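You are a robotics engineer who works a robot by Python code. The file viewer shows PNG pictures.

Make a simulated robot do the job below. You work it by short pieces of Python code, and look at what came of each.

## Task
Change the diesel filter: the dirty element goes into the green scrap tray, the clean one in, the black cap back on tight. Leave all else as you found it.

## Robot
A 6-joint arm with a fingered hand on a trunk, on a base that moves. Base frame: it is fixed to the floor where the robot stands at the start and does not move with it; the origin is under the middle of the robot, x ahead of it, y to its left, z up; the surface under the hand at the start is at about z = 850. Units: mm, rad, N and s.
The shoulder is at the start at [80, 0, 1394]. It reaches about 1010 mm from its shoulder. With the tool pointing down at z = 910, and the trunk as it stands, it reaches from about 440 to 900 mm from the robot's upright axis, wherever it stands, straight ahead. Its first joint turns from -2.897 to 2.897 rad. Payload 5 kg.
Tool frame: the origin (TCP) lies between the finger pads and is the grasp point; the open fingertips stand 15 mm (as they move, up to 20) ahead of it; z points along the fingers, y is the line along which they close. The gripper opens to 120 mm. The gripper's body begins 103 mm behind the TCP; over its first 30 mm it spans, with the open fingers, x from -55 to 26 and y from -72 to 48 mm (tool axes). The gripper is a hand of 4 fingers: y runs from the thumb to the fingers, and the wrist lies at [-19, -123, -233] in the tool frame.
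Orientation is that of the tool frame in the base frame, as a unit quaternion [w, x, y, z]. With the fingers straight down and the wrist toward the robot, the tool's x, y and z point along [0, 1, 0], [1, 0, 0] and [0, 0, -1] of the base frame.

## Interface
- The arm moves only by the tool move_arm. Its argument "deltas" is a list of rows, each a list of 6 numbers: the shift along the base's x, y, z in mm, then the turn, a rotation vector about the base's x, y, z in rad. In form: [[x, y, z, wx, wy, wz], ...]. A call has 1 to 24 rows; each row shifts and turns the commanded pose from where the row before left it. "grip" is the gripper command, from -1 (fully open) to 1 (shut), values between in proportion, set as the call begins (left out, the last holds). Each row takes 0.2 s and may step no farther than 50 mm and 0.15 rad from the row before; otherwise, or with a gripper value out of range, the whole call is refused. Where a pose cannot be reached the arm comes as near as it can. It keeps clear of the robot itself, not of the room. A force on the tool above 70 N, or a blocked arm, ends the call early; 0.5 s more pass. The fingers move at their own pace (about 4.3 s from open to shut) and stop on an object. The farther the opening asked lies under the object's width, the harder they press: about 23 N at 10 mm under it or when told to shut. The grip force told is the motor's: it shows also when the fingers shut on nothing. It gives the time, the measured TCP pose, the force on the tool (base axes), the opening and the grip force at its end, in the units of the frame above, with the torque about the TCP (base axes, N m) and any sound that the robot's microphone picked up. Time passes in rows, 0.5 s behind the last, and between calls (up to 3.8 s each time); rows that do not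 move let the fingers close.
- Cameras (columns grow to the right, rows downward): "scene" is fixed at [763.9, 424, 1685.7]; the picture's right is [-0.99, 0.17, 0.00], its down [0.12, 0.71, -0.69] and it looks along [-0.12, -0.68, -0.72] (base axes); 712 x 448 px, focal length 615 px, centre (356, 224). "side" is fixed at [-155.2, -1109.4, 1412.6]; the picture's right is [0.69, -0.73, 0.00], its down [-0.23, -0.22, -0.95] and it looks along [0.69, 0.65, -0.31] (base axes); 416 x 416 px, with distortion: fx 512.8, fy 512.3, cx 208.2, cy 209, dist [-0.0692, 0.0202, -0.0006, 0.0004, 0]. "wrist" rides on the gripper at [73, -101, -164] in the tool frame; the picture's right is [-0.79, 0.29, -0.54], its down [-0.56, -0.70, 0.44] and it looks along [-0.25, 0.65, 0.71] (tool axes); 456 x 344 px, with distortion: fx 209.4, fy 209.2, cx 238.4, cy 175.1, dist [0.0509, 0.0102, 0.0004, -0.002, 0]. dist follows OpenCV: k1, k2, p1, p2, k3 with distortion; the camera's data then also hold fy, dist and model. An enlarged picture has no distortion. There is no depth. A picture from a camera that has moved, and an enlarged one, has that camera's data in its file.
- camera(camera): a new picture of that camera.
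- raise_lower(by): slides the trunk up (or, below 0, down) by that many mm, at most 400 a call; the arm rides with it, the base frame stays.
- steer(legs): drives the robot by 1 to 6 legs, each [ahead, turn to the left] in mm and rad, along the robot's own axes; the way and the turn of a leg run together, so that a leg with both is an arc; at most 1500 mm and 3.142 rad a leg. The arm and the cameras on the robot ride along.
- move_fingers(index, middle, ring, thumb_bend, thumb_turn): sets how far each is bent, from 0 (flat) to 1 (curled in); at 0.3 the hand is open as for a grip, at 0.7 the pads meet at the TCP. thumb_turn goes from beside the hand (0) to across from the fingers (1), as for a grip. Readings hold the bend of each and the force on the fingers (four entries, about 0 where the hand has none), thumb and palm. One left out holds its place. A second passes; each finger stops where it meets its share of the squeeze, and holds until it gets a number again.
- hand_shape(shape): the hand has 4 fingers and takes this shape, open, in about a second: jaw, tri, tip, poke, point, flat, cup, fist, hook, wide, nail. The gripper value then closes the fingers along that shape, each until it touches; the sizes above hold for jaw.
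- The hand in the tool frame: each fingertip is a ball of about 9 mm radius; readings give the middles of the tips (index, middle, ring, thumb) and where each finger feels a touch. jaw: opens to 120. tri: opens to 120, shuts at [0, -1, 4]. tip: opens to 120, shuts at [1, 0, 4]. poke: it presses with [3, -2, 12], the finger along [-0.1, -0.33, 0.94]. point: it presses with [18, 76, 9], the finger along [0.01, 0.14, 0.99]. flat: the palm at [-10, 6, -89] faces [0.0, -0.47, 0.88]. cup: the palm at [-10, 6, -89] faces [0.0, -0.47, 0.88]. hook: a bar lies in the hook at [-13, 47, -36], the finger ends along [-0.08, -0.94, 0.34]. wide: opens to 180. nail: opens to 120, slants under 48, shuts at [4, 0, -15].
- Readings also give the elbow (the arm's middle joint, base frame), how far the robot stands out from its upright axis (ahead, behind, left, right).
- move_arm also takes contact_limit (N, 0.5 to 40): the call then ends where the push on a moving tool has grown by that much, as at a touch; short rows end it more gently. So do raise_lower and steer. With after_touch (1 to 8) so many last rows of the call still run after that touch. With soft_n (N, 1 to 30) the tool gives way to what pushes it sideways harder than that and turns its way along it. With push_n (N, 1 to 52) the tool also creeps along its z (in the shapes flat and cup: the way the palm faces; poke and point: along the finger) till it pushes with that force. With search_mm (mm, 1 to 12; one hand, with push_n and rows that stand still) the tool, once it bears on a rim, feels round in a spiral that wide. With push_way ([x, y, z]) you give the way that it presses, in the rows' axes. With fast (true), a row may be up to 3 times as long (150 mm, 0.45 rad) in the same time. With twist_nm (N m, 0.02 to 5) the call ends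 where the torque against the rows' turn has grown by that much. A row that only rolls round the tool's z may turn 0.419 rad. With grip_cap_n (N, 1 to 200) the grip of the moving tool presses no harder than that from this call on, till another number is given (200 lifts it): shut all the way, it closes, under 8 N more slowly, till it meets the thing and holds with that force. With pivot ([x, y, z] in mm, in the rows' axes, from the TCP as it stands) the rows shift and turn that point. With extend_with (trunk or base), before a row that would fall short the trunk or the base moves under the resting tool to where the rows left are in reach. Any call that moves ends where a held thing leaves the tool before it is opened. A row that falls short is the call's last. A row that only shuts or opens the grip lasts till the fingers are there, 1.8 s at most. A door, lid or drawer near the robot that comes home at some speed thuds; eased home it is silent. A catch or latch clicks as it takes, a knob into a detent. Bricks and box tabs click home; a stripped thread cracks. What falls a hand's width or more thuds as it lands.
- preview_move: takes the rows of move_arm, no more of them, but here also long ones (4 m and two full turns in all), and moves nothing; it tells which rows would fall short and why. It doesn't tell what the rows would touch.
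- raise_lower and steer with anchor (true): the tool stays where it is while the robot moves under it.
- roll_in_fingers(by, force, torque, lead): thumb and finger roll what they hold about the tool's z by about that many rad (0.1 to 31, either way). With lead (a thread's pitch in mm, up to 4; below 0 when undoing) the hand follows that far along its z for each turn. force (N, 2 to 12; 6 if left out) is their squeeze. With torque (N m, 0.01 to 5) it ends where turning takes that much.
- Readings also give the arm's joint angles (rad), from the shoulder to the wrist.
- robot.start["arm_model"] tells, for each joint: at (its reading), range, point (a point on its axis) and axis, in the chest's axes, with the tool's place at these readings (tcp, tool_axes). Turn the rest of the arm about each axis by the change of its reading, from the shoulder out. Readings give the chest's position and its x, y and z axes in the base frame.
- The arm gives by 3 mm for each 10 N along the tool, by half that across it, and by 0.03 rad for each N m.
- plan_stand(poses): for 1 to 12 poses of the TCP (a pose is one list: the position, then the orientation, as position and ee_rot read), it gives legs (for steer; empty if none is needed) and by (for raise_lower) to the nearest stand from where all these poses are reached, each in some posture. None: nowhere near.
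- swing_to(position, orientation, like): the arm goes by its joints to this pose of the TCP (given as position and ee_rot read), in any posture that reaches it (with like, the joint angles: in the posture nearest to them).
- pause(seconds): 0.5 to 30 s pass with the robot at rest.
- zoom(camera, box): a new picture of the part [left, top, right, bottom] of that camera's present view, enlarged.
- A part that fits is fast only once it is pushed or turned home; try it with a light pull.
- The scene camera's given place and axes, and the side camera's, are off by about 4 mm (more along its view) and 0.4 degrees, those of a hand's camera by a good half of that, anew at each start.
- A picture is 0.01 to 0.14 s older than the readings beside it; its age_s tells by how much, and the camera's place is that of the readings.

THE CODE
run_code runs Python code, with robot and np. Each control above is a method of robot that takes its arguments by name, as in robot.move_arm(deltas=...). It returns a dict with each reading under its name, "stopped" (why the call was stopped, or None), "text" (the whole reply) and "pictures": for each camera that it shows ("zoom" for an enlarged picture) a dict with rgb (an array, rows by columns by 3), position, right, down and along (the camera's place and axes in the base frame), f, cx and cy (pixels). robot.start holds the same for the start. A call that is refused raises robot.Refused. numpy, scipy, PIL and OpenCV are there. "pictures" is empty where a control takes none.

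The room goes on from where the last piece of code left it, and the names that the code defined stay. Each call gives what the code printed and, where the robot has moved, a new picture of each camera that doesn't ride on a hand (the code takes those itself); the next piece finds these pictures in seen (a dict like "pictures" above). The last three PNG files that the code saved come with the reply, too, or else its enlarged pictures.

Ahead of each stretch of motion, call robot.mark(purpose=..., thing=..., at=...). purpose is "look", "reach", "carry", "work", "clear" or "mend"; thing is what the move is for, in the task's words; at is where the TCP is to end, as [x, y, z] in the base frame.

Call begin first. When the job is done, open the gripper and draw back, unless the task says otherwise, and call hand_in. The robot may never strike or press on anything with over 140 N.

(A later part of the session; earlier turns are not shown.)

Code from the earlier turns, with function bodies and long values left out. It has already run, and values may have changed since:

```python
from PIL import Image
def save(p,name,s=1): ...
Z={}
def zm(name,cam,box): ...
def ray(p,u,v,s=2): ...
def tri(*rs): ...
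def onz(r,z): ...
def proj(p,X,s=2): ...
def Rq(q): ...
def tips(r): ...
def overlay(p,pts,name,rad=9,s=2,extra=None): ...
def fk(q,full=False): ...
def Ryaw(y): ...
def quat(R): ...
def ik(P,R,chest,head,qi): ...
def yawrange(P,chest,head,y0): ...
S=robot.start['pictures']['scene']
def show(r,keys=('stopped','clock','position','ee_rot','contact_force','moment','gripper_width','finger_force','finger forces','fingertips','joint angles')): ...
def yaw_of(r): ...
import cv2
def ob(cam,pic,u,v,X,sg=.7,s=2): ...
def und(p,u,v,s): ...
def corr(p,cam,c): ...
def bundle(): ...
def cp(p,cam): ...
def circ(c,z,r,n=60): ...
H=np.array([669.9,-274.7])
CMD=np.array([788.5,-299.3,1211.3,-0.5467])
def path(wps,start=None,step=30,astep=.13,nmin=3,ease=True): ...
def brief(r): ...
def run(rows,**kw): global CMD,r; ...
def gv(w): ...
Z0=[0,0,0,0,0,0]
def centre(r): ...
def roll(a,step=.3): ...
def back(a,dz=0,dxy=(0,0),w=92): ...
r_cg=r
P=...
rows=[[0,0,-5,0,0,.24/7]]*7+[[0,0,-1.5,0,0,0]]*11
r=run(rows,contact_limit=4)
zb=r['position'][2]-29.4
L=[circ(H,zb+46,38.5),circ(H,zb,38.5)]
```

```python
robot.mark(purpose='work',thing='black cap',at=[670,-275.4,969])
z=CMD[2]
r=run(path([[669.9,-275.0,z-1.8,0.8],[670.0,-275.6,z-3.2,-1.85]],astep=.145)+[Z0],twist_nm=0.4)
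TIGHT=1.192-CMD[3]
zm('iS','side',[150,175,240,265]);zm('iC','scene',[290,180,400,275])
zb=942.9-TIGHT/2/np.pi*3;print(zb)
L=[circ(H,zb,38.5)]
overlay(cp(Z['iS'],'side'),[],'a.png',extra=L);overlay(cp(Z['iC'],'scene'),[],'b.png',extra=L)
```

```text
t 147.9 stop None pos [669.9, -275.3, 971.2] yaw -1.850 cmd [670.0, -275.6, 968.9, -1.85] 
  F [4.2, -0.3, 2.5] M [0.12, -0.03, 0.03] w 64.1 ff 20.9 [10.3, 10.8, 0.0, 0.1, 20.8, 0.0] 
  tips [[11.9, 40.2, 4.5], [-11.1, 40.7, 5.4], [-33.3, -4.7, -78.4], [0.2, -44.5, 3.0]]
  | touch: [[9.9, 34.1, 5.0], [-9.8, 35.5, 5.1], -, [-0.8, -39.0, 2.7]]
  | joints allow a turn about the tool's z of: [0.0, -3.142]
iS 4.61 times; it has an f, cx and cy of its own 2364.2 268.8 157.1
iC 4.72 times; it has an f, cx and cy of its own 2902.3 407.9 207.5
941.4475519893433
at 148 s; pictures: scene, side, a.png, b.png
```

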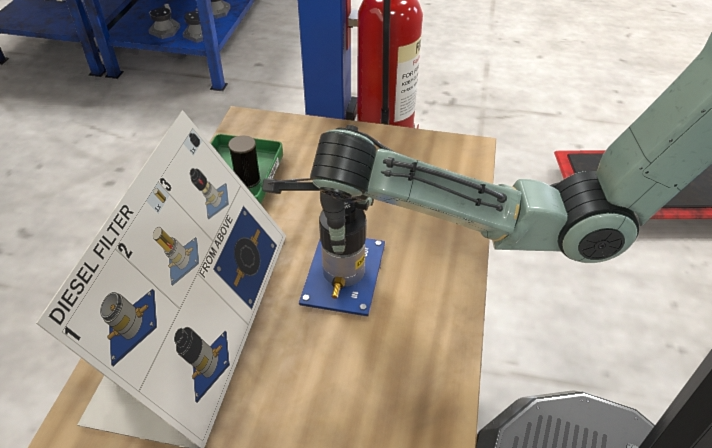

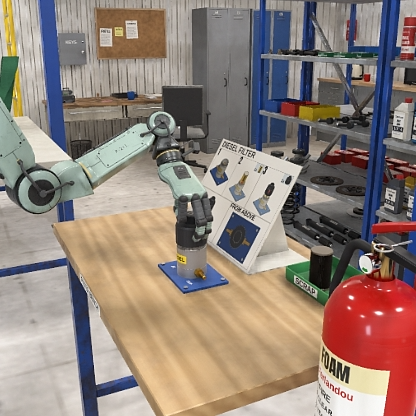

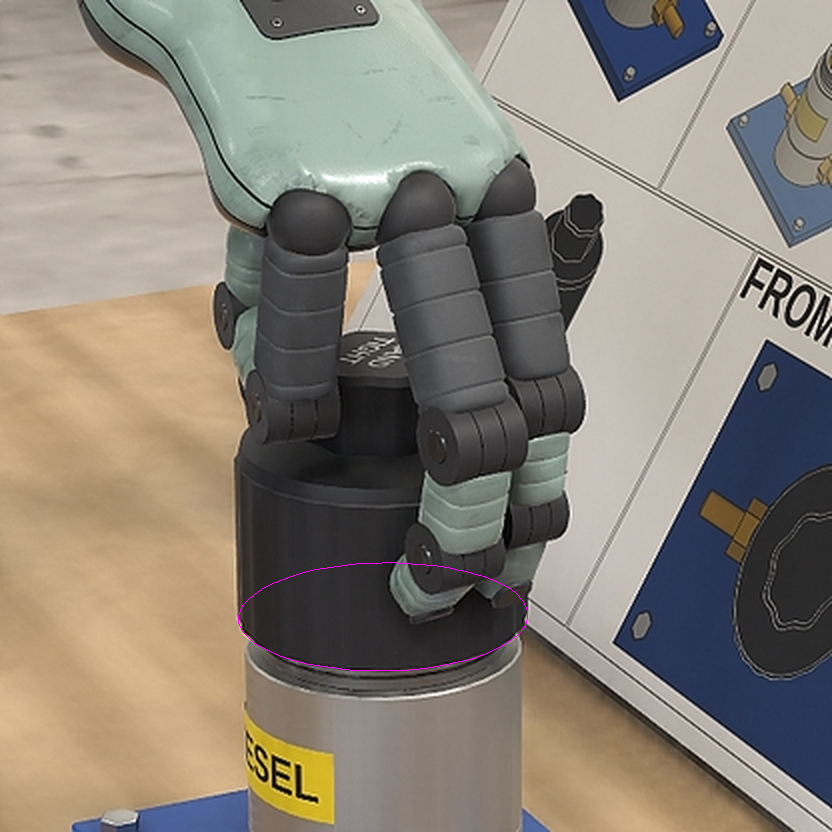

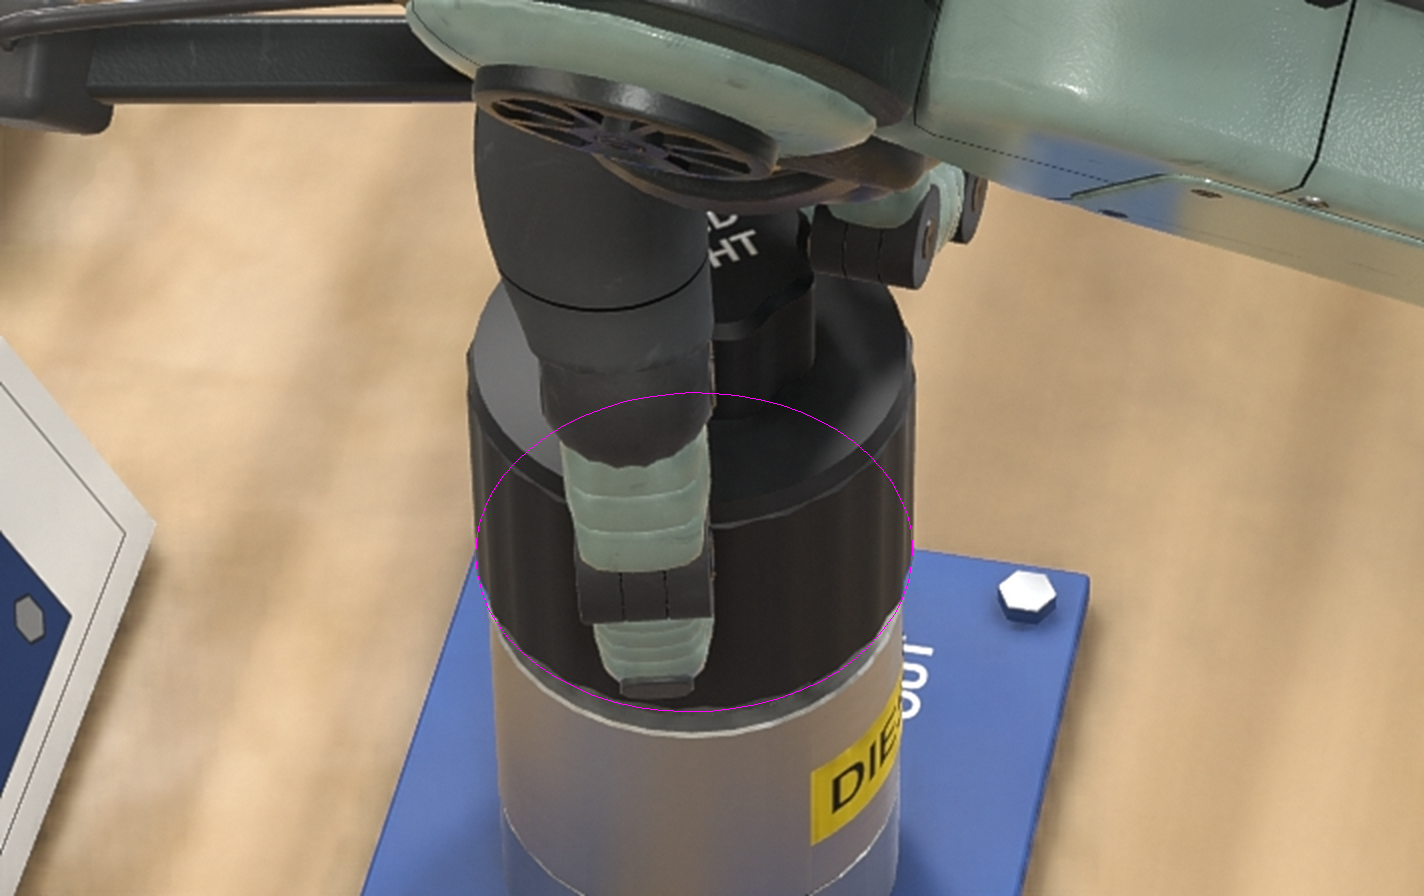

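```python
for i in range(4):
    robot.mark(purpose='work',thing='black cap',at=[670.1,-275.5,float(CMD[2]-1)])
    r=back(1.2-CMD[3],dz=1.5 if i==0 else 0.7,w=90)
    z=CMD[2]
    r=run(path([[670.1,-275.5,z-1.9,-1.85]],astep=.145),twist_nm=0.4)
    TIGHT+=1.2-CMD[3]
    if r['stopped']: break
zm('iS','side',[150,175,240,265]);zm('iC','scene',[290,180,400,275])
zb=942.9-TIGHT/2/np.pi*3;print(TIGHT,zb)
L=[circ(H,zb,38.5)]
overlay(cp(Z['iS'],'side'),[],'a.png',extra=L);overlay(cp(Z['iC'],'scene'),[],'b.png',extra=L)
```

```text
t 152.9 stop None pos [670.2, -276.7, 973.0] yaw 1.207 cmd [670.0, -275.6, 970.4, 1.2] 
  F [-0.3, -0.2, -0.2] M [0.0, 0.03, -0.02] w 89.7 ff 0.0 [0.1, 0.1, 0.1, 0.0, 0.1, 0.0] 
  tips [[11.2, 53.7, 4.7], [-10.5, 53.9, 4.6], [-32.4, -9.4, -65.4], [-0.1, -54.6, 3.7]]
  | joints allow a turn about the tool's z of: [3.142, 0.0]
t 155.1 stop None pos [668.7, -276.6, 971.3] yaw 1.205 cmd [670.0, -275.6, 970.4, 1.2] 
  F [0.8, -0.3, 2.4] M [-0.1, 0.05, 0.01] w 65.6 ff 23.2 [10.5, 11.0, 0.0, 0.0, 22.4, 0.0] 
  tips [[11.4, 41.4, 4.8], [-10.5, 41.4, 4.1], [-32.9, -5.0, -77.2], [0.7, -43.9, 4.2]]
  | mean force: [-0.59, -0.17, 0.33]
  | touch: [[9.0, 36.2, 4.5], [-9.7, 35.5, 4.5], -, [-0.7, -36.5, 4.2]]
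  | joints allow a turn about the tool's z of: [3.142, 0.0]
(array([ 0.45  , -0.5475]), np.float64(43.35318272883548), array([ 668.0838, -276.9501,  971.3011]))
t 160.2 stop None pos [671.0, -276.4, 970.8] yaw -1.846 cmd [670.1, -275.5, 968.5, -1.85] 
  F [3.4, 1.9, 6.0] M [0.08, -0.03, 0.04] w 65.1 ff 22.9 [10.7, 10.3, 0.1, 0.0, 23.6, 0.0] 
  tips [[12.3, 41.4, 4.7], [-10.5, 41.7, 5.2], [-32.9, -5.0, -77.2], [0.5, -44.3, 4.3]]
  | touch: [[8.3, 35.1, 5.5], [-9.7, 35.5, 4.6], -, [0.0, -36.7, 4.6]]
  | joints allow a turn about the tool's z of: [0.0, -3.142]
t 165.3 stop None pos [667.0, -276.8, 969.9] yaw 1.209 cmd [670.1, -275.5, 969.2, 1.2] 
  F [-0.6, -0.4, -0.1] M [-0.04, -0.01, 0.0] w 92.2 ff 0.0 [0.1, 0.0, 0.1, 0.0, 0.0, 0.0] 
  tips [[10.3, 54.0, 5.5], [-10.8, 54.2, 4.8], [-32.3, -7.8, -66.2], [-0.4, -55.8, 4.1]]
  | joints allow a turn about the tool's z of: [3.142, 0.0]
t 166.8 stop None pos [669.1, -275.8, 969.3] yaw 1.207 cmd [670.1, -275.5, 969.2, 1.2] 
  F [0.1, 1.5, -0.3] M [-0.01, 0.02, 0.0] w 65.1 ff 23.0 [10.2, 11.9, 0.0, 0.0, 21.5, 0.0] 
  tips [[12.2, 42.1, 4.8], [-10.9, 42.9, 4.8], [-32.5, -7.3, -72.0], [0.3, -42.8, 3.7]]
  | mean force: [0.43, 0.78, 0.04]
  | touch: [[9.6, 36.8, 4.9], [-10.6, 36.7, 5.3], -, [0.4, -37.5, 4.1]]
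  | joints allow a turn about the tool's z of: [3.142, 0.0]
(array([-0.7998,  0.6381]), np.float64(43.45204874464038), array([ 670.0745, -275.4882,  969.3028]))
t 171.8 stop None pos [670.5, -276.8, 968.6] yaw -1.846 cmd [670.1, -275.5, 967.3, -1.85] 
  F [3.4, -1.0, 0.4] M [-0.09, 0.0, 0.02] w 64.1 ff 22.1 [11.3, 11.4, 0.0, 0.0, 21.6, 0.1] 
  tips [[12.2, 42.1, 4.8], [-10.2, 42.0, 5.1], [-32.6, -4.6, -77.9], [0.5, -43.2, 3.7]]
  | touch: [[9.6, 36.4, 4.7], [-10.2, 36.2, 4.5], -, [1.1, -36.7, 3.5]]
  | joints allow a turn about the tool's z of: [0.0, -3.142]
t 176.4 stop None pos [670.2, -276.3, 969.0] yaw 1.211 cmd [670.1, -275.5, 968.0, 1.2] 
  F [-0.2, 0.7, 0.0] M [0.0, -0.01, 0.01] w 91.8 ff 0.1 [0.0, 0.0, 0.0, 0.0, 0.1, 0.0] 
  tips [[11.3, 54.1, 5.3], [-12.1, 53.8, 5.1], [-33.9, -7.8, -65.9], [-0.1, -55.2, 3.8]]
  | joints allow a turn about the tool's z of: [3.142, 0.0]
t 177.9 stop None pos [669.7, -276.1, 967.9] yaw 1.207 cmd [670.1, -275.5, 968.0, 1.2] 
  F [0.4, 1.9, -0.2] M [0.03, 0.02, 0.01] w 65.5 ff 23.3 [11.2, 12.1, 0.0, 0.1, 21.7, 0.0] 
  tips [[12.3, 41.6, 5.1], [-11.8, 43.2, 4.8], [-33.5, -7.7, -73.0], [0.1, -44.0, 4.0]]
  | mean force: [0.75, 0.61, -0.05]
  | touch: [[10.7, 36.6, 5.4], [-9.5, 37.3, 5.1], -, [-0.2, -37.0, 3.4]]
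  | joints allow a turn about the tool's z of: [3.142, 0.0]
(array([-2.5617,  0.0487]), np.float64(44.12909223501082), array([ 672.1114, -276.966 ,  967.9008]))
t 182.9 stop None pos [669.3, -276.1, 967.5] yaw -1.844 cmd [670.1, -275.5, 966.1, -1.85] 
  F [1.9, -0.8, 0.6] M [0.03, -0.02, 0.02] w 64.6 ff 22.6 [10.8, 11.0, 0.0, 0.0, 21.8, 0.0] 
  tips [[12.3, 41.6, 5.1], [-10.6, 42.0, 5.2], [-32.8, -4.4, -77.8], [1.4, -44.4, 3.6]]
  | touch: [[10.8, 35.6, 4.3], [-9.1, 36.4, 4.4], -, [1.4, -36.9, 3.7]]
  | joints allow a turn about the tool's z of: [0.0, -3.142]
t 187.2 stop None pos [668.8, -276.6, 967.6] yaw 1.215 cmd [670.1, -275.5, 966.8, 1.2] 
  F [-0.4, 0.3, 0.7] M [0.02, -0.01, 0.02] w 91.9 ff 0.0 [0.0, 0.1, 0.1, 0.0, 0.0, 0.0] 
  tips [[11.5, 53.2, 5.1], [-10.9, 54.5, 5.6], [-33.1, -8.7, -65.9], [-0.5, -55.5, 4.0]]
  | joints allow a turn about the tool's z of: [3.142, 0.0]
t 189.2 stop None pos [668.9, -276.3, 967.6] yaw 1.211 cmd [670.1, -275.5, 966.8, 1.2] 
  F [1.4, 0.9, -0.4] M [-0.01, 0.01, -0.03] w 64.8 ff 21.8 [11.6, 11.4, 0.1, 0.0, 22.5, 0.1] 
  tips [[12.7, 41.3, 4.8], [-11.6, 43.0, 4.4], [-32.9, -7.1, -77.2], [-0.6, -43.7, 3.3]]
  | mean force: [0.53, 0.27, 0.07]
  | touch: [[10.9, 36.2, 5.1], [-8.3, 36.4, 5.4], -, [0.7, -36.7, 4.3]]
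  | joints allow a turn about the tool's z of: [3.142, 0.0]
(array([-2.3903,  0.1207]), np.float64(43.857219690661964), array([ 671.1797, -277.0289,  967.6047]))
t 194.0 stop None pos [671.0, -276.5, 966.8] yaw -1.836 cmd [670.1, -275.5, 964.9, -1.85] 
  F [4.8, -0.3, 1.9] M [0.06, -0.01, 0.06] w 63.8 ff 21.3 [10.0, 9.5, 0.1, 0.0, 21.5, 0.0] 
  tips [[11.4, 41.3, 5.8], [-10.1, 42.0, 4.9], [-34.0, -5.2, -78.1], [-0.3, -44.4, 3.3]]
  | touch: [[10.7, 35.7, 5.4], [-8.9, 35.8, 5.2], -, [0.0, -37.6, 2.9]]
  | joints allow a turn about the tool's z of: [0.0, -3.142]
iS 4.61 times; it has an f, cx and cy of its own 2364.2 268.8 157.1
iC 4.72 times; it has an f, cx and cy of its own 2902.3 407.9 207.5
15.241999999999999 935.62248107218
at 194 s; pictures: scene, side, a.png, b.png
```

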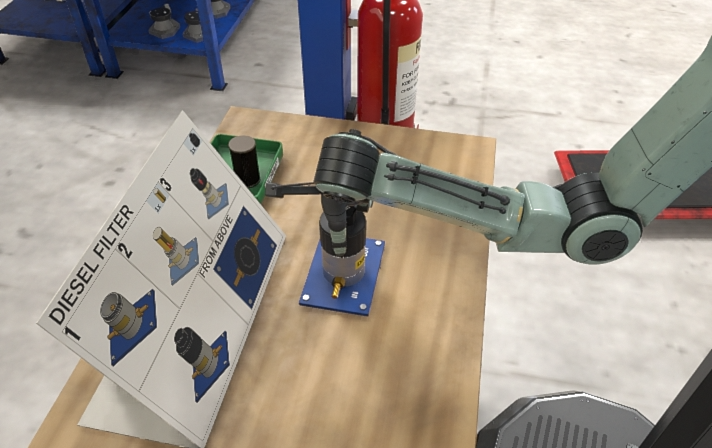

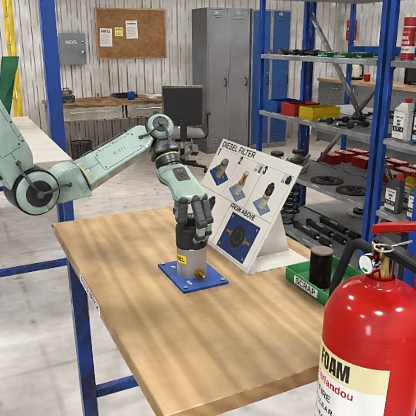

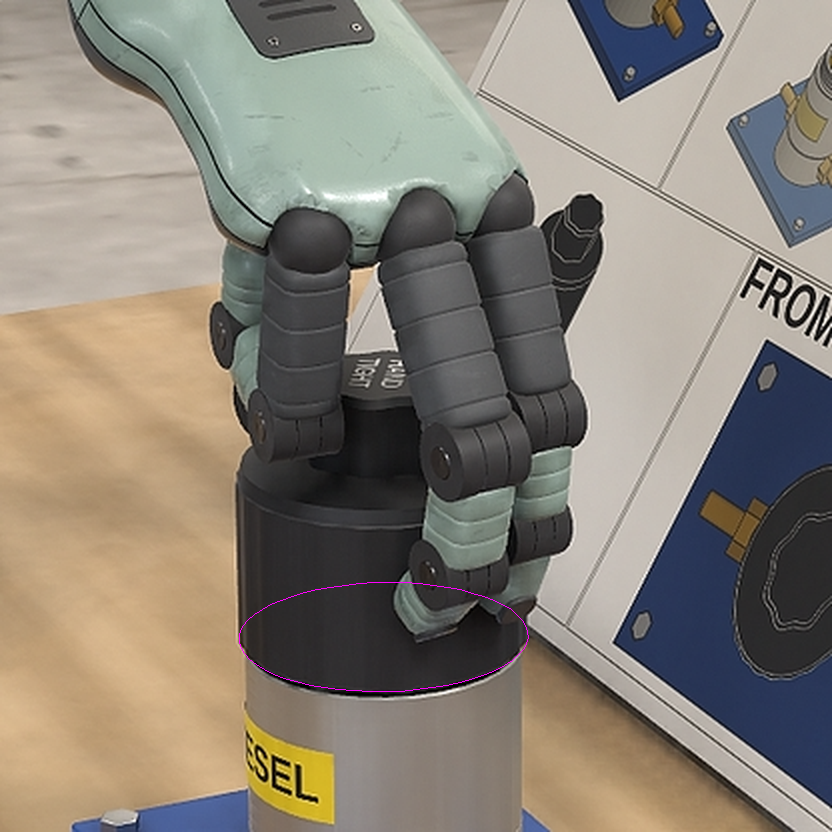

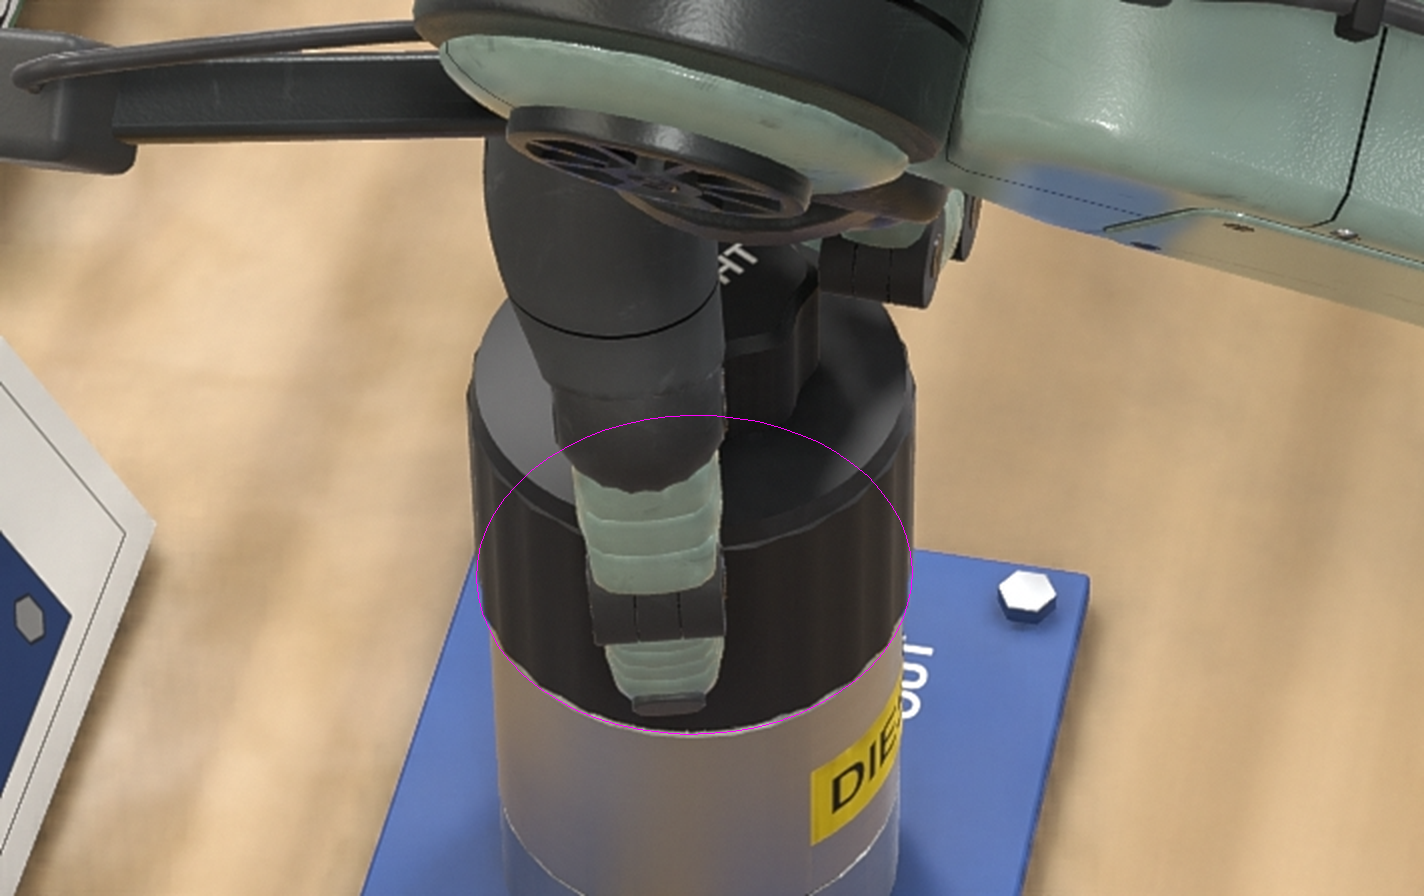

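```python
robot.mark(purpose='work',thing='black cap',at=[670.4,-275.5,963.5])
r=back(1.2-CMD[3],dz=0.5,dxy=(.3,0),w=90)
z=CMD[2]
r=run(path([[670.6,-275.5,z-1.9,-1.85]],astep=.14),twist_nm=0.5)
TIGHT+=1.2-CMD[3]
zm('iS','side',[150,175,240,265]);zm('iC','scene',[290,180,400,275])
zb=942.9-TIGHT/2/np.pi*3;print(TIGHT,zb)
save(Z['iS'],'a.png',2);save(Z['iC'],'b.png',2)
```

```text
t 198.7 stop None pos [669.0, -275.7, 966.7] yaw 1.211 cmd [670.4, -275.5, 965.4, 1.2] 
  F [-0.5, 0.3, -1.2] M [-0.04, -0.01, 0.0] w 89.5 ff 0.1 [0.1, 0.1, 0.0, 0.0, 0.0, 0.1] 
  tips [[12.2, 54.9, 4.2], [-11.7, 54.3, 5.2], [-33.2, -7.8, -66.2], [0.2, -55.2, 3.3]]
  | joints allow a turn about the tool's z of: [3.142, 0.0]
t 200.2 stop None pos [668.4, -275.9, 966.0] yaw 1.211 cmd [670.4, -275.5, 965.4, 1.2] 
  F [0.6, -0.3, 0.0] M [-0.03, 0.05, -0.02] w 65.7 ff 22.7 [10.3, 12.0, 0.0, 0.1, 22.9, 0.0] 
  tips [[11.9, 41.5, 5.2], [-11.4, 43.0, 5.0], [-33.2, -7.4, -72.8], [-0.2, -44.1, 4.6]]
  | mean force: [0.08, -0.2, 0.13]
  | touch: [[12.1, 36.7, 4.8], [-8.7, 37.8, 5.2], -, [1.2, -37.1, 4.4]]
  | joints allow a turn about the tool's z of: [3.142, 0.0]
(array([-2.4779, -0.1228]), np.float64(44.036139462922584), array([ 670.6759, -276.8876,  966.0048]))
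t 205.1 stop None pos [671.7, -275.4, 964.9] yaw -1.838 cmd [670.6, -275.5, 963.5, -1.85] 
  F [4.4, 1.4, 0.8] M [0.04, -0.03, 0.07] w 64.5 ff 22.5 [9.5, 11.2, 0.0, 0.1, 24.2, 0.0] 
  tips [[10.9, 41.9, 4.2], [-10.8, 42.2, 5.1], [-32.5, -5.3, -77.7], [-0.2, -44.1, 4.6]]
  | touch: [[10.6, 35.8, 4.1], [-10.1, 37.1, 5.2], -, [-0.2, -36.7, 3.8]]
  | joints allow a turn about the tool's z of: [0.175, -3.142]
iS 4.61 times; it has an f, cx and cy of its own 2364.2 268.8 157.1
iC 4.72 times; it has an f, cx and cy of its own 2902.3 407.9 207.5
18.291999999999998 934.1662133428891
at 205 s; pictures: scene, side, a.png, b.png
```

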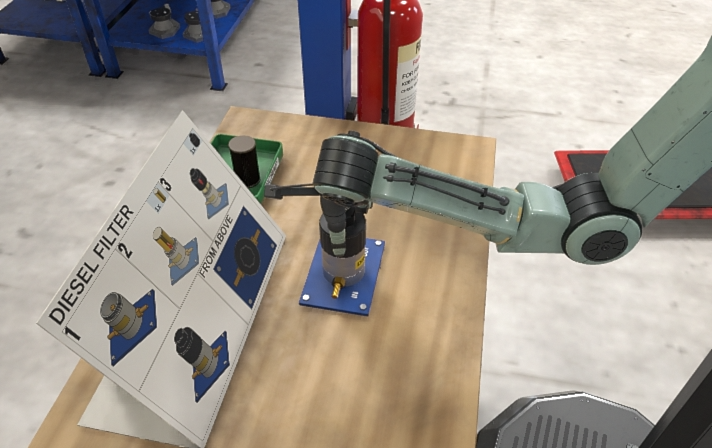

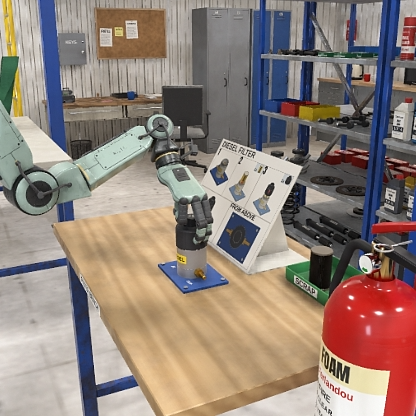

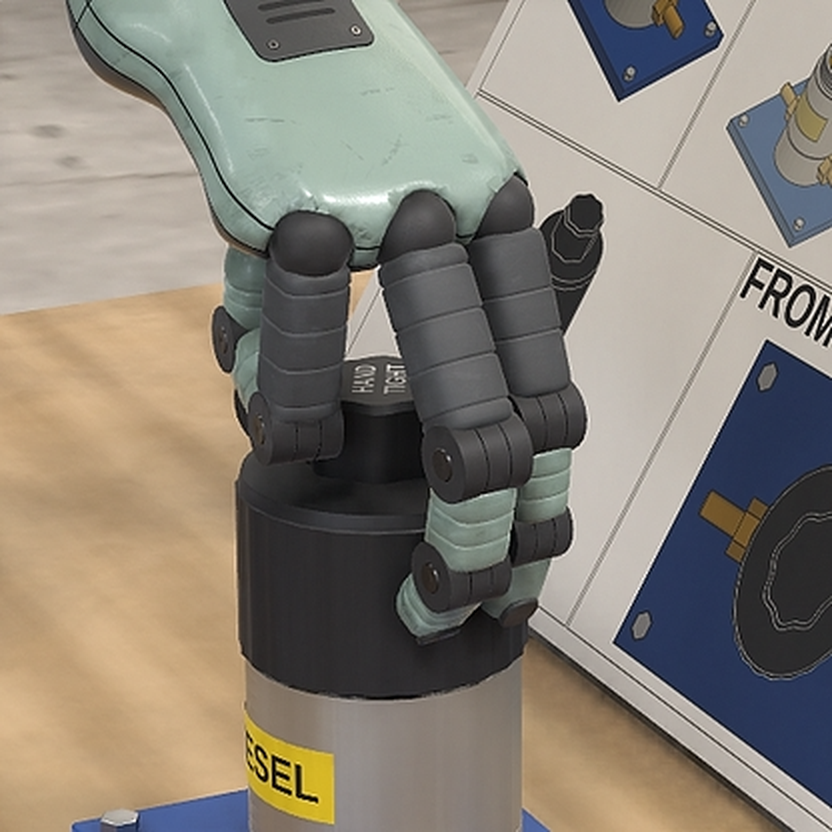

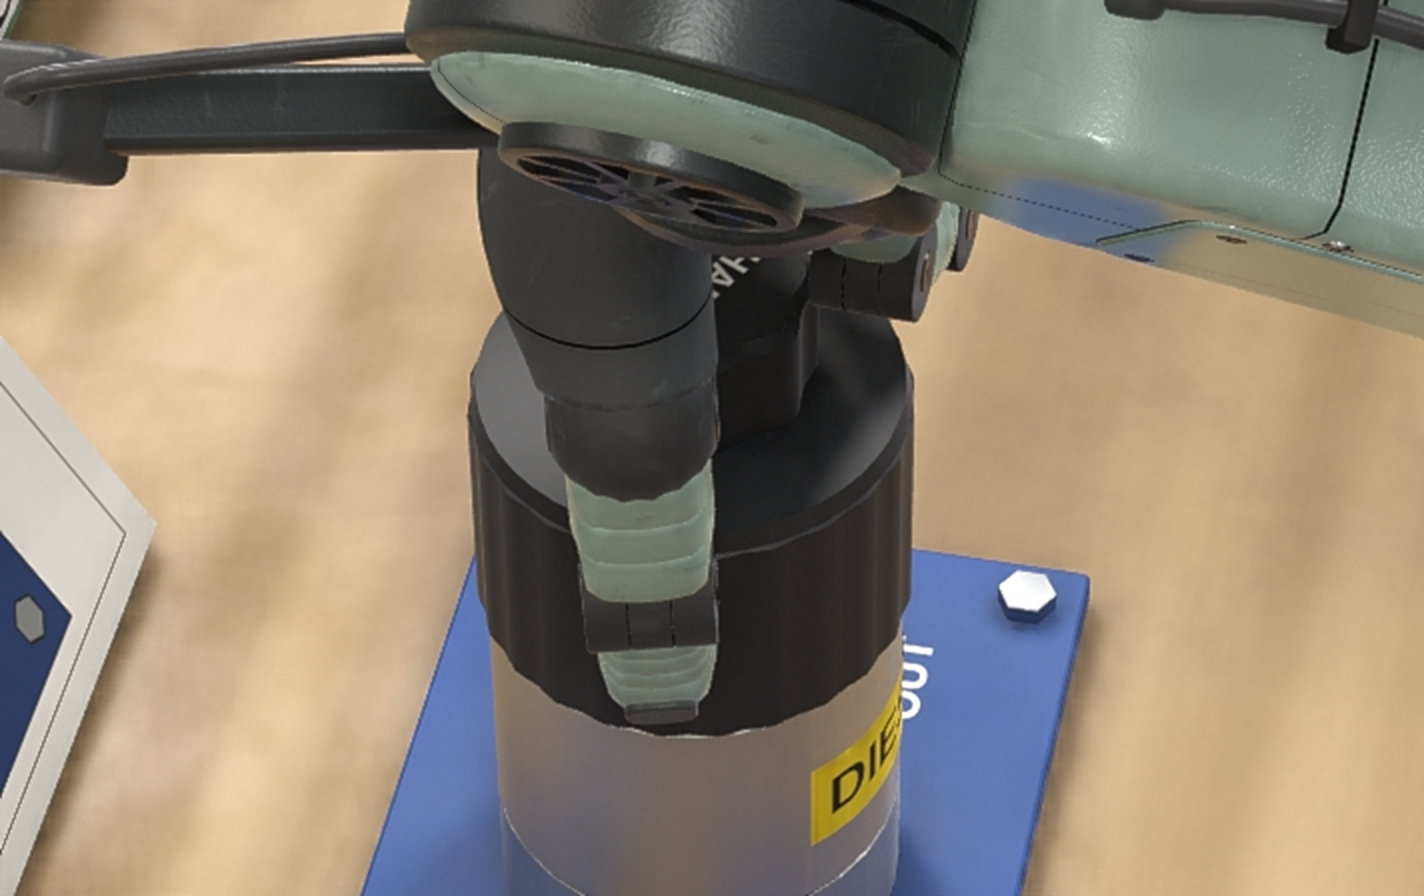

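```python
robot.mark(purpose='work',thing='black cap',at=[670.3,-275.5,963.5])
r=back(0.3-CMD[3],dz=0.7,dxy=(-.3,0),w=90)
zm('k0','scene',[315,190,370,240])
y0=CMD[3]
r=run([[0,0,-.04,0,0,-.07]]*24,twist_nm=0.7)
print(y0-CMD[3])
zm('k1','scene',[315,190,370,240]);zm('iS','side',[150,175,240,265])
save(Z['k0'],'a.png',1);save(Z['k1'],'b.png',1);save(Z['iS'],'c.png',2)
```

```text
t 209.1 stop None pos [668.9, -276.1, 964.8] yaw 0.317 cmd [670.3, -275.5, 964.2, 0.3] 
  F [-0.1, 0.5, -0.3] M [-0.02, -0.01, 0.01] w 91.6 ff 0.1 [0.0, 0.0, 0.1, 0.1, 0.0, 0.0] 
  tips [[11.8, 53.7, 5.7], [-11.2, 54.5, 5.3], [-32.7, -7.8, -66.6], [-0.1, -56.5, 3.7]]
  | joints allow a turn about the tool's z of: [2.269, -0.873]
t 210.6 stop None pos [668.2, -276.1, 964.5] yaw 0.315 cmd [670.3, -275.5, 964.2, 0.3] 
  F [0.2, 0.1, -0.2] M [-0.03, 0.07, 0.0] w 64.8 ff 23.6 [11.4, 12.0, 0.1, 0.0, 22.1, 0.0] 
  tips [[11.2, 43.4, 5.8], [-11.8, 43.5, 4.7], [-32.5, -8.2, -72.9], [-0.6, -43.2, 3.3]]
  | mean force: [0.39, -0.13, -0.02]
  | touch: [[10.3, 36.8, 5.1], [-9.0, 37.1, 4.8], -, [1.0, -36.3, 2.3]]
  | joints allow a turn about the tool's z of: [2.269, -0.873]
(array([-0.4851,  0.8883]), np.float64(44.088413154094994), array([ 669.1949, -276.2856,  964.4973]))
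k0 8.96 times; it has an f, cx and cy of its own 5514.3 477.0 304.6
t 214.0 stop stopped in row 11: the torque grew by the amount asked; the commanded pose is now the measured one pos [670.5, -276.6, 964.6] yaw -0.325 cmd [670.5, -276.6, 964.6, -0.325] 
  F [0.3, -2.2, 0.0] M [0.05, 0.04, 0.68] w 63.9 ff 20.7 [10.5, 10.2, 0.0, 0.0, 22.5, 0.0] 
  tips [[12.6, 42.0, 5.8], [-11.7, 41.9, 5.4], [-32.1, -5.3, -78.5], [-1.2, -43.6, 3.6]]
  | touch: [[11.5, 36.0, 5.1], [-10.4, 35.2, 5.1], -, [0.0, -36.8, 2.4]]
  | joints allow a turn about the tool's z of: [1.571, -1.571]
  | stopped in row 11: the torque grew by the amount asked; the commanded pose is now the measured one
0.6254121274221446
k1 8.96 times; it has an f, cx and cy of its own 5514.3 477.0 304.6
iS 4.61 times; it has an f, cx and cy of its own 2364.2 268.8 157.1
at 214 s; pictures: scene, side, a.png, b.png, c.png
```

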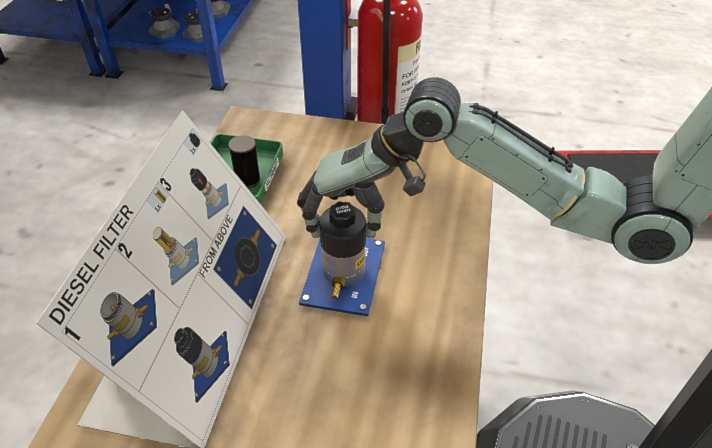

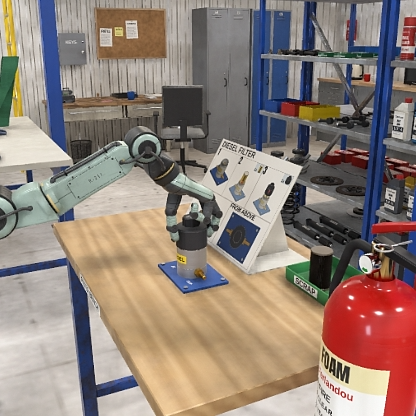

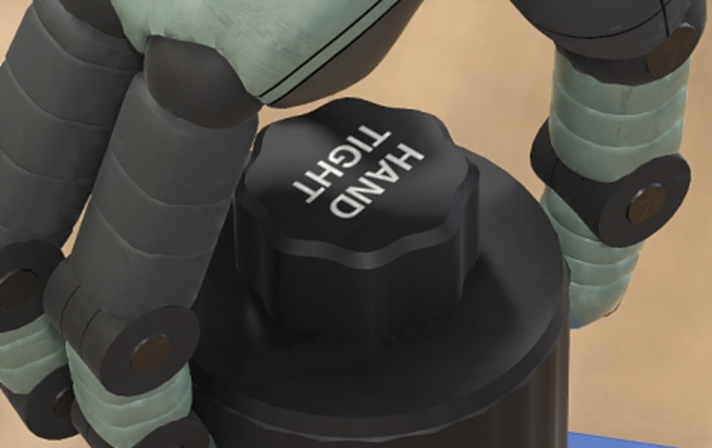

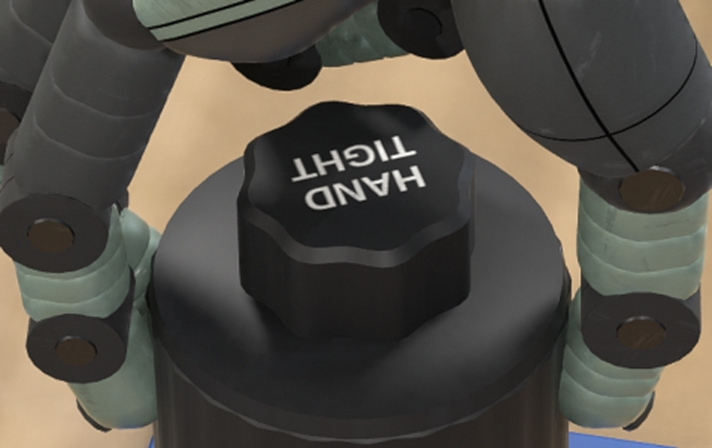

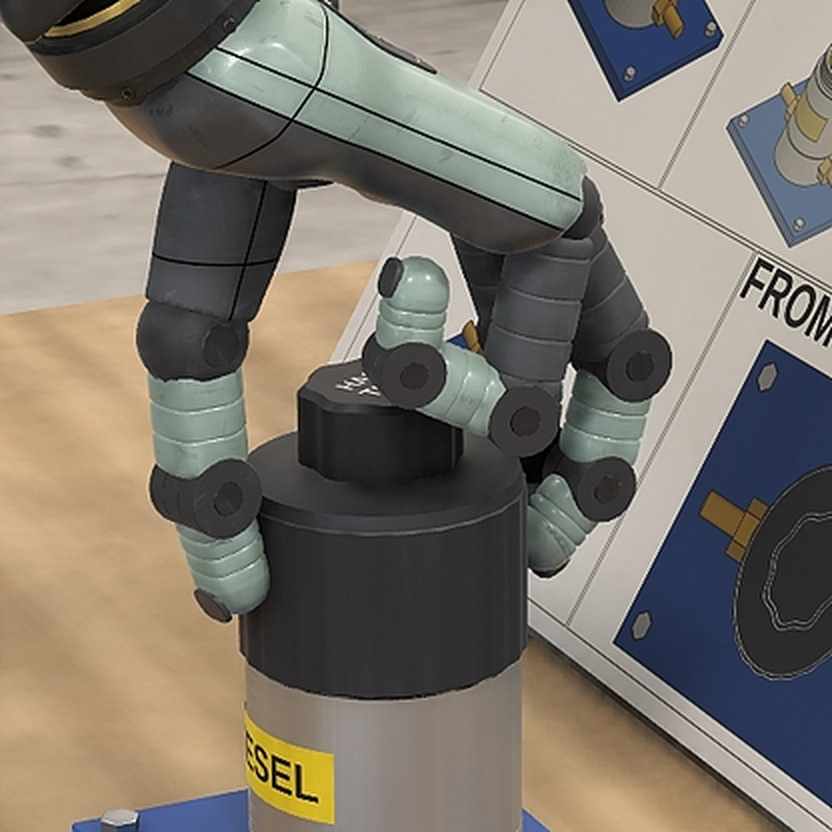

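```python
y0=CMD[3]
r=run([[0,0,0,0,0,-.025]]*6,twist_nm=0.3)
print(y0-CMD[3])
zm('k2','scene',[315,190,370,240])
def topview(p,z=1007.5,n=300,half=18):
    q=cp(p,'scene');g=np.linspace(-half,half,n);X,Y=np.meshgrid(g,g)
    uv=proj(q,np.stack([H[0]+X,H[1]-Y,np.full_like(X,z)],-1).reshape(-1,3),1).reshape(n,n,2).astype(np.float32)
    return cv2.remap(cv2.cvtColor(np.asarray(p['rgb']).astype(np.uint8),cv2.COLOR_RGB2GRAY),uv[...,0],uv[...,1],cv2.INTER_CUBIC)
def ang(p):
    t=topview(p).astype(float);m=np.clip(t-120,0,None);y,x=np.nonzero(m);w=m[y,x]
    C=np.cov(np.c_[x,-y].T,aweights=w);return 0.5*np.arctan2(2*C[0,1],C[0,0]-C[1,1])
def rel(a,b):
    A=np.clip(topview(a).astype(np.float32)-110,0,None);B=np.clip(topview(b).astype(np.float32)-110,0,None)
    best=max((cv2.matchTemplate(B,cv2.warpAffine(A,cv2.getRotationMatrix2D((150,150),d,1),(300,300))[20:-20,20:-20],cv2.TM_CCORR_NORMED).max(),d) for d in np.arange(-50,10,.25))
    return best[0],np.radians(best[1])
print(rel(Z['k0'],Z['k1']),rel(Z['k1'],Z['k2']))
save(Z['k2'],'a.png',1)
```

```text
t 215.1 stop stopped in row 4: the torque grew by the amount asked; the commanded pose is now the measured one pos [670.4, -277.0, 964.6] yaw -0.353 cmd [670.4, -277.0, 964.6, -0.353] 
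  F [-2.1, -2.4, -0.1] M [0.01, 0.03, 0.91] w 64.3 ff 20.7 [10.8, 9.5, 0.0, 0.1, 22.4, 0.0] 
  tips [[12.9, 41.6, 5.1], [-11.7, 41.9, 5.4], [-32.1, -5.3, -78.5], [-1.6, -42.8, 4.4]]
  | touch: [[11.0, 35.7, 5.3], [-9.8, 35.6, 3.9], -, [0.8, -36.9, 4.5]]
  | joints allow a turn about the tool's z of: [1.571, -1.571]
  | stopped in row 4: the torque grew by the amount asked; the commanded pose is now the measured one
0.027209190551705564
k2 8.96 times; it has an f, cx and cy of its own 5514.3 477.0 304.6
(np.float32(0.90649575), np.float64(-0.5759586531581288)) (np.float32(0.9988069), np.float64(0.0))
at 215 s; pictures: scene, side, a.png
```

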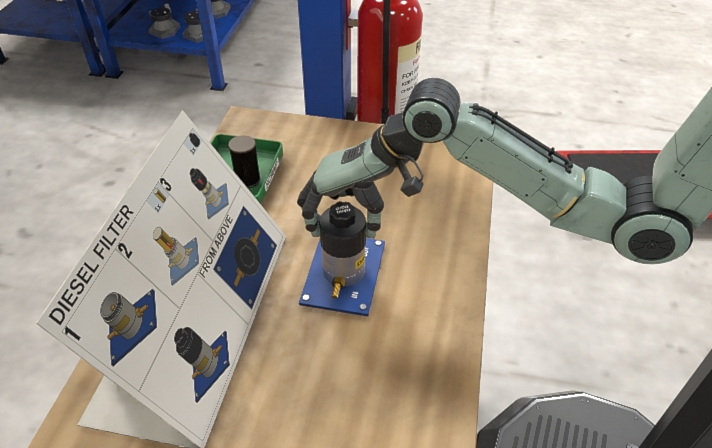

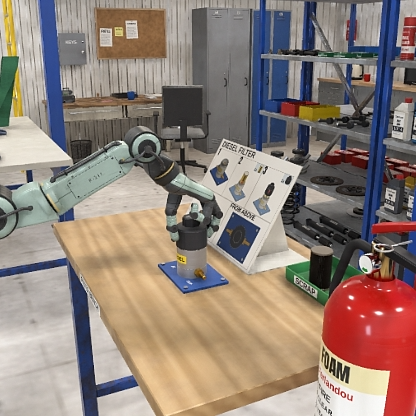

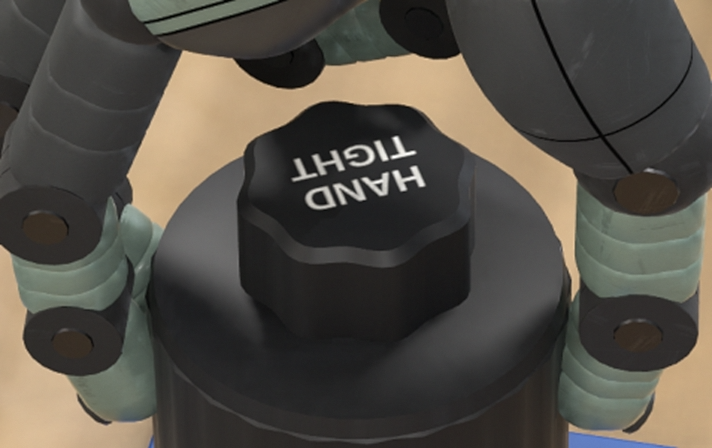

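```python
robot.mark(purpose='clear',thing='black cap',at=[650,-270,1130])
r=run([Z0],grip=gv(96))
rows=path([[670.4,-277,1040,-.353],[650,-270,1130,-.353]],step=25)
print(robot.preview_move(deltas=rows)['text'])
r=run(rows,grip=-1)
zm('fS','side',[155,205,245,295]);zm('k3','scene',[315,190,370,240]);zm('fB','scene',[205,125,335,215])
print(rel(Z['k2'],Z['k3']))
Image.fromarray(np.hstack([Z['sA']['rgb'],Z['fS']['rgb']]).astype(np.uint8)).resize((1664,832),Image.LANCZOS).save('a.png')
Image.fromarray(np.hstack([Z['cB']['rgb'],Z['fB']['rgb']]).astype(np.uint8)).save('b.png')
f=robot.camera(camera='scene')['pictures']['scene']
Image.fromarray(np.clip(np.abs(f['rgb'].astype(int)-S['rgb'].astype(int))*2,0,255).astype(np.uint8)).save('c.png')
```

```text
t 216.8 stop None pos [670.8, -276.1, 964.3] yaw -0.377 cmd [670.4, -277.0, 964.6, -0.353] 
  F [0.3, 0.3, 1.0] M [-0.02, -0.01, 0.0] w 96.3 ff 0.0 [0.1, 0.0, 0.0, 0.0, 0.0, 0.0] 
  tips [[11.6, 56.5, 5.8], [-11.1, 57.4, 5.1], [-32.7, -7.4, -65.8], [-0.2, -58.7, 3.2]]
  | mean force: [-0.26, -1.01, 0.1]
  | joints allow a turn about the tool's z of: [1.571, -1.571]
every row is in reach
fingertips at the last pose, as now bent (base frame): [[706.0, -278.0, 1125.0], [699.0, -300.0, 1125.0], [630.0, -297.0, 1196.0], [596.0, -247.0, 1127.0]]
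t 219.0 stop None pos [648.6, -269.1, 1131.2] yaw -0.377 cmd [650.0, -270.0, 1130.0, -0.353] 
  F [0.2, -1.0, 0.2] M [0.03, 0.04, -0.01] w 114.0 ff 0.1 [0.1, 0.0, 0.0, 0.1, 0.0, 0.1] 
  tips [[11.6, 68.1, 3.2], [-10.9, 69.0, 4.7], [-33.4, -7.7, -65.2], [0.1, -70.2, 1.7]]
  | joints allow a turn about the tool's z of: [0.698, -0.698]
fS 4.60 times; it has an f, cx and cy of its own 2359.8 245.7 18.5
k3 8.96 times; it has an f, cx and cy of its own 5514.3 477.0 304.6
fB 4.98 times; it has an f, cx and cy of its own 3063.5 784.1 492.8
(np.float32(0.8973953), np.float64(0.004363323129985824))
at 221 s; pictures: scene, side, a.png, b.png, c.png
```

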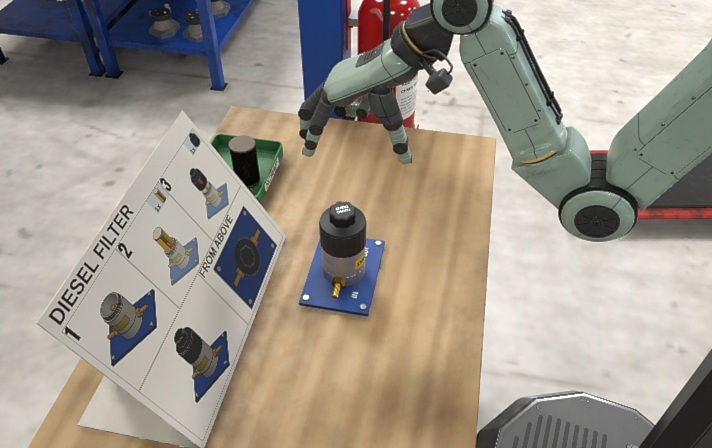

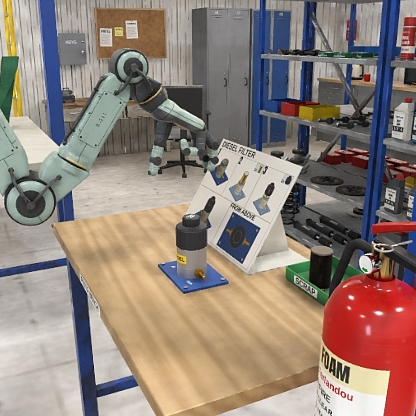

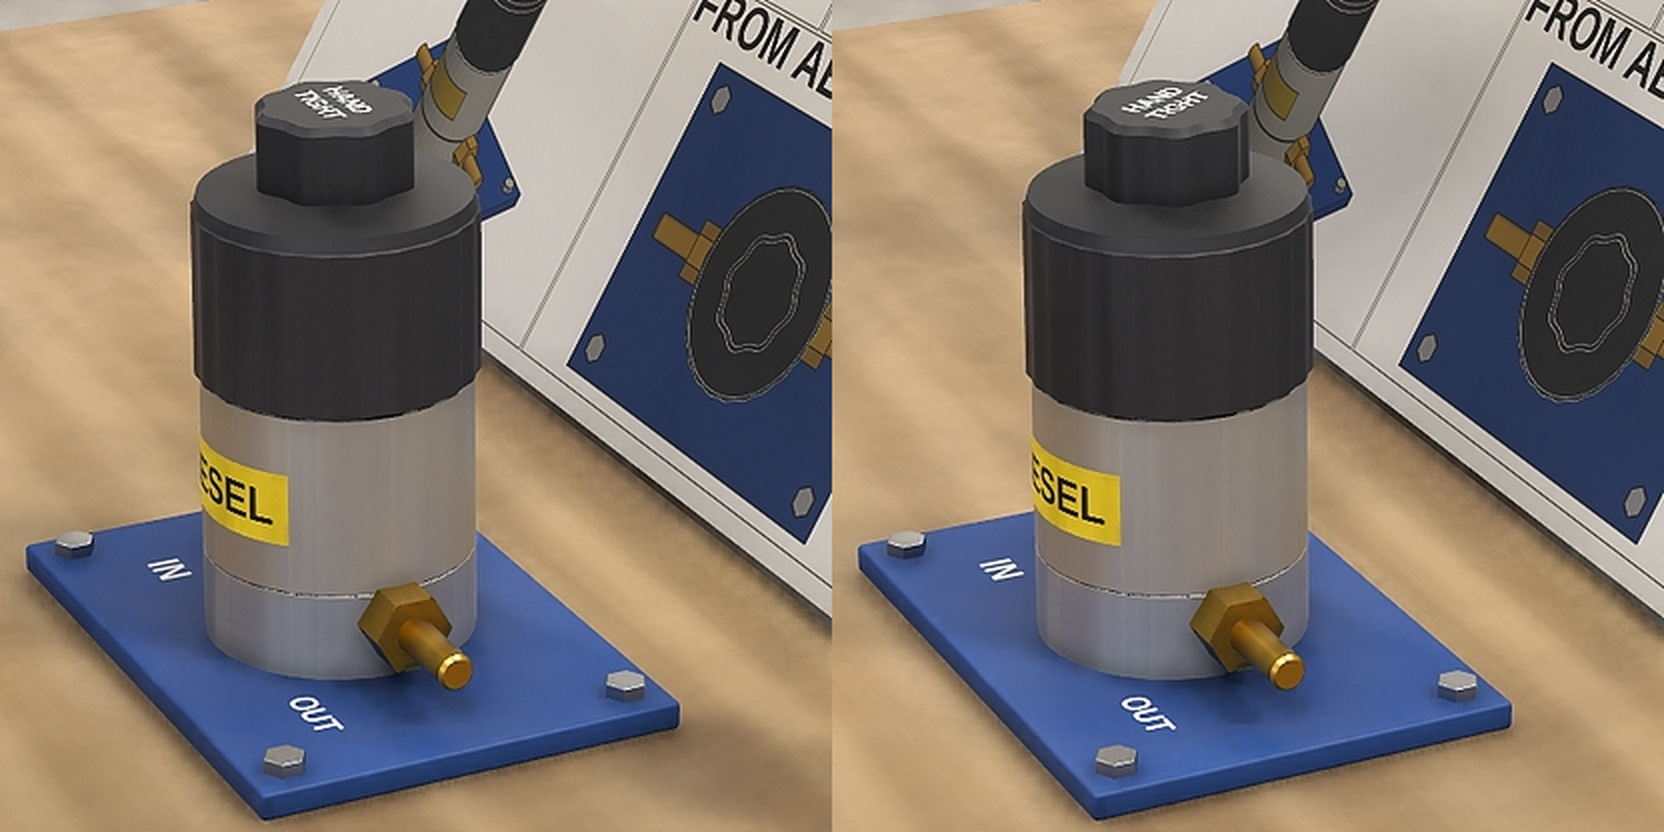

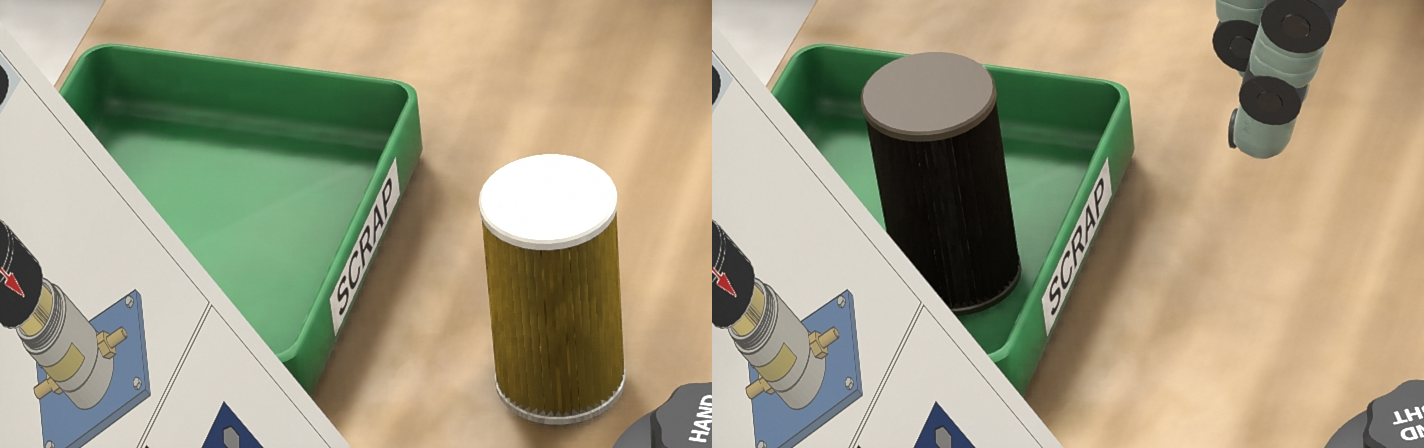

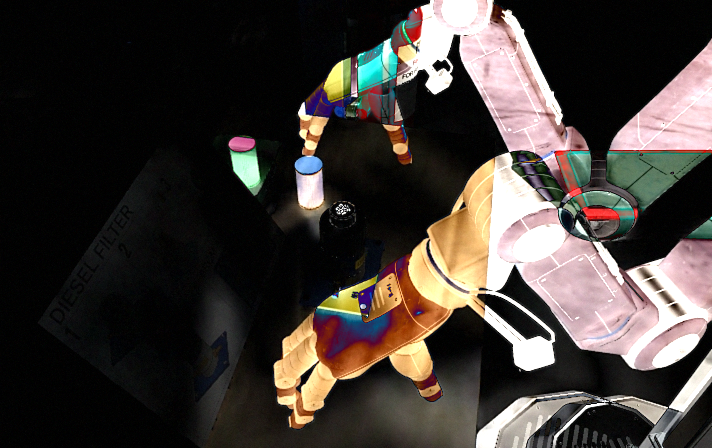

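Request:
hand_in()

```text
Handed in.
```

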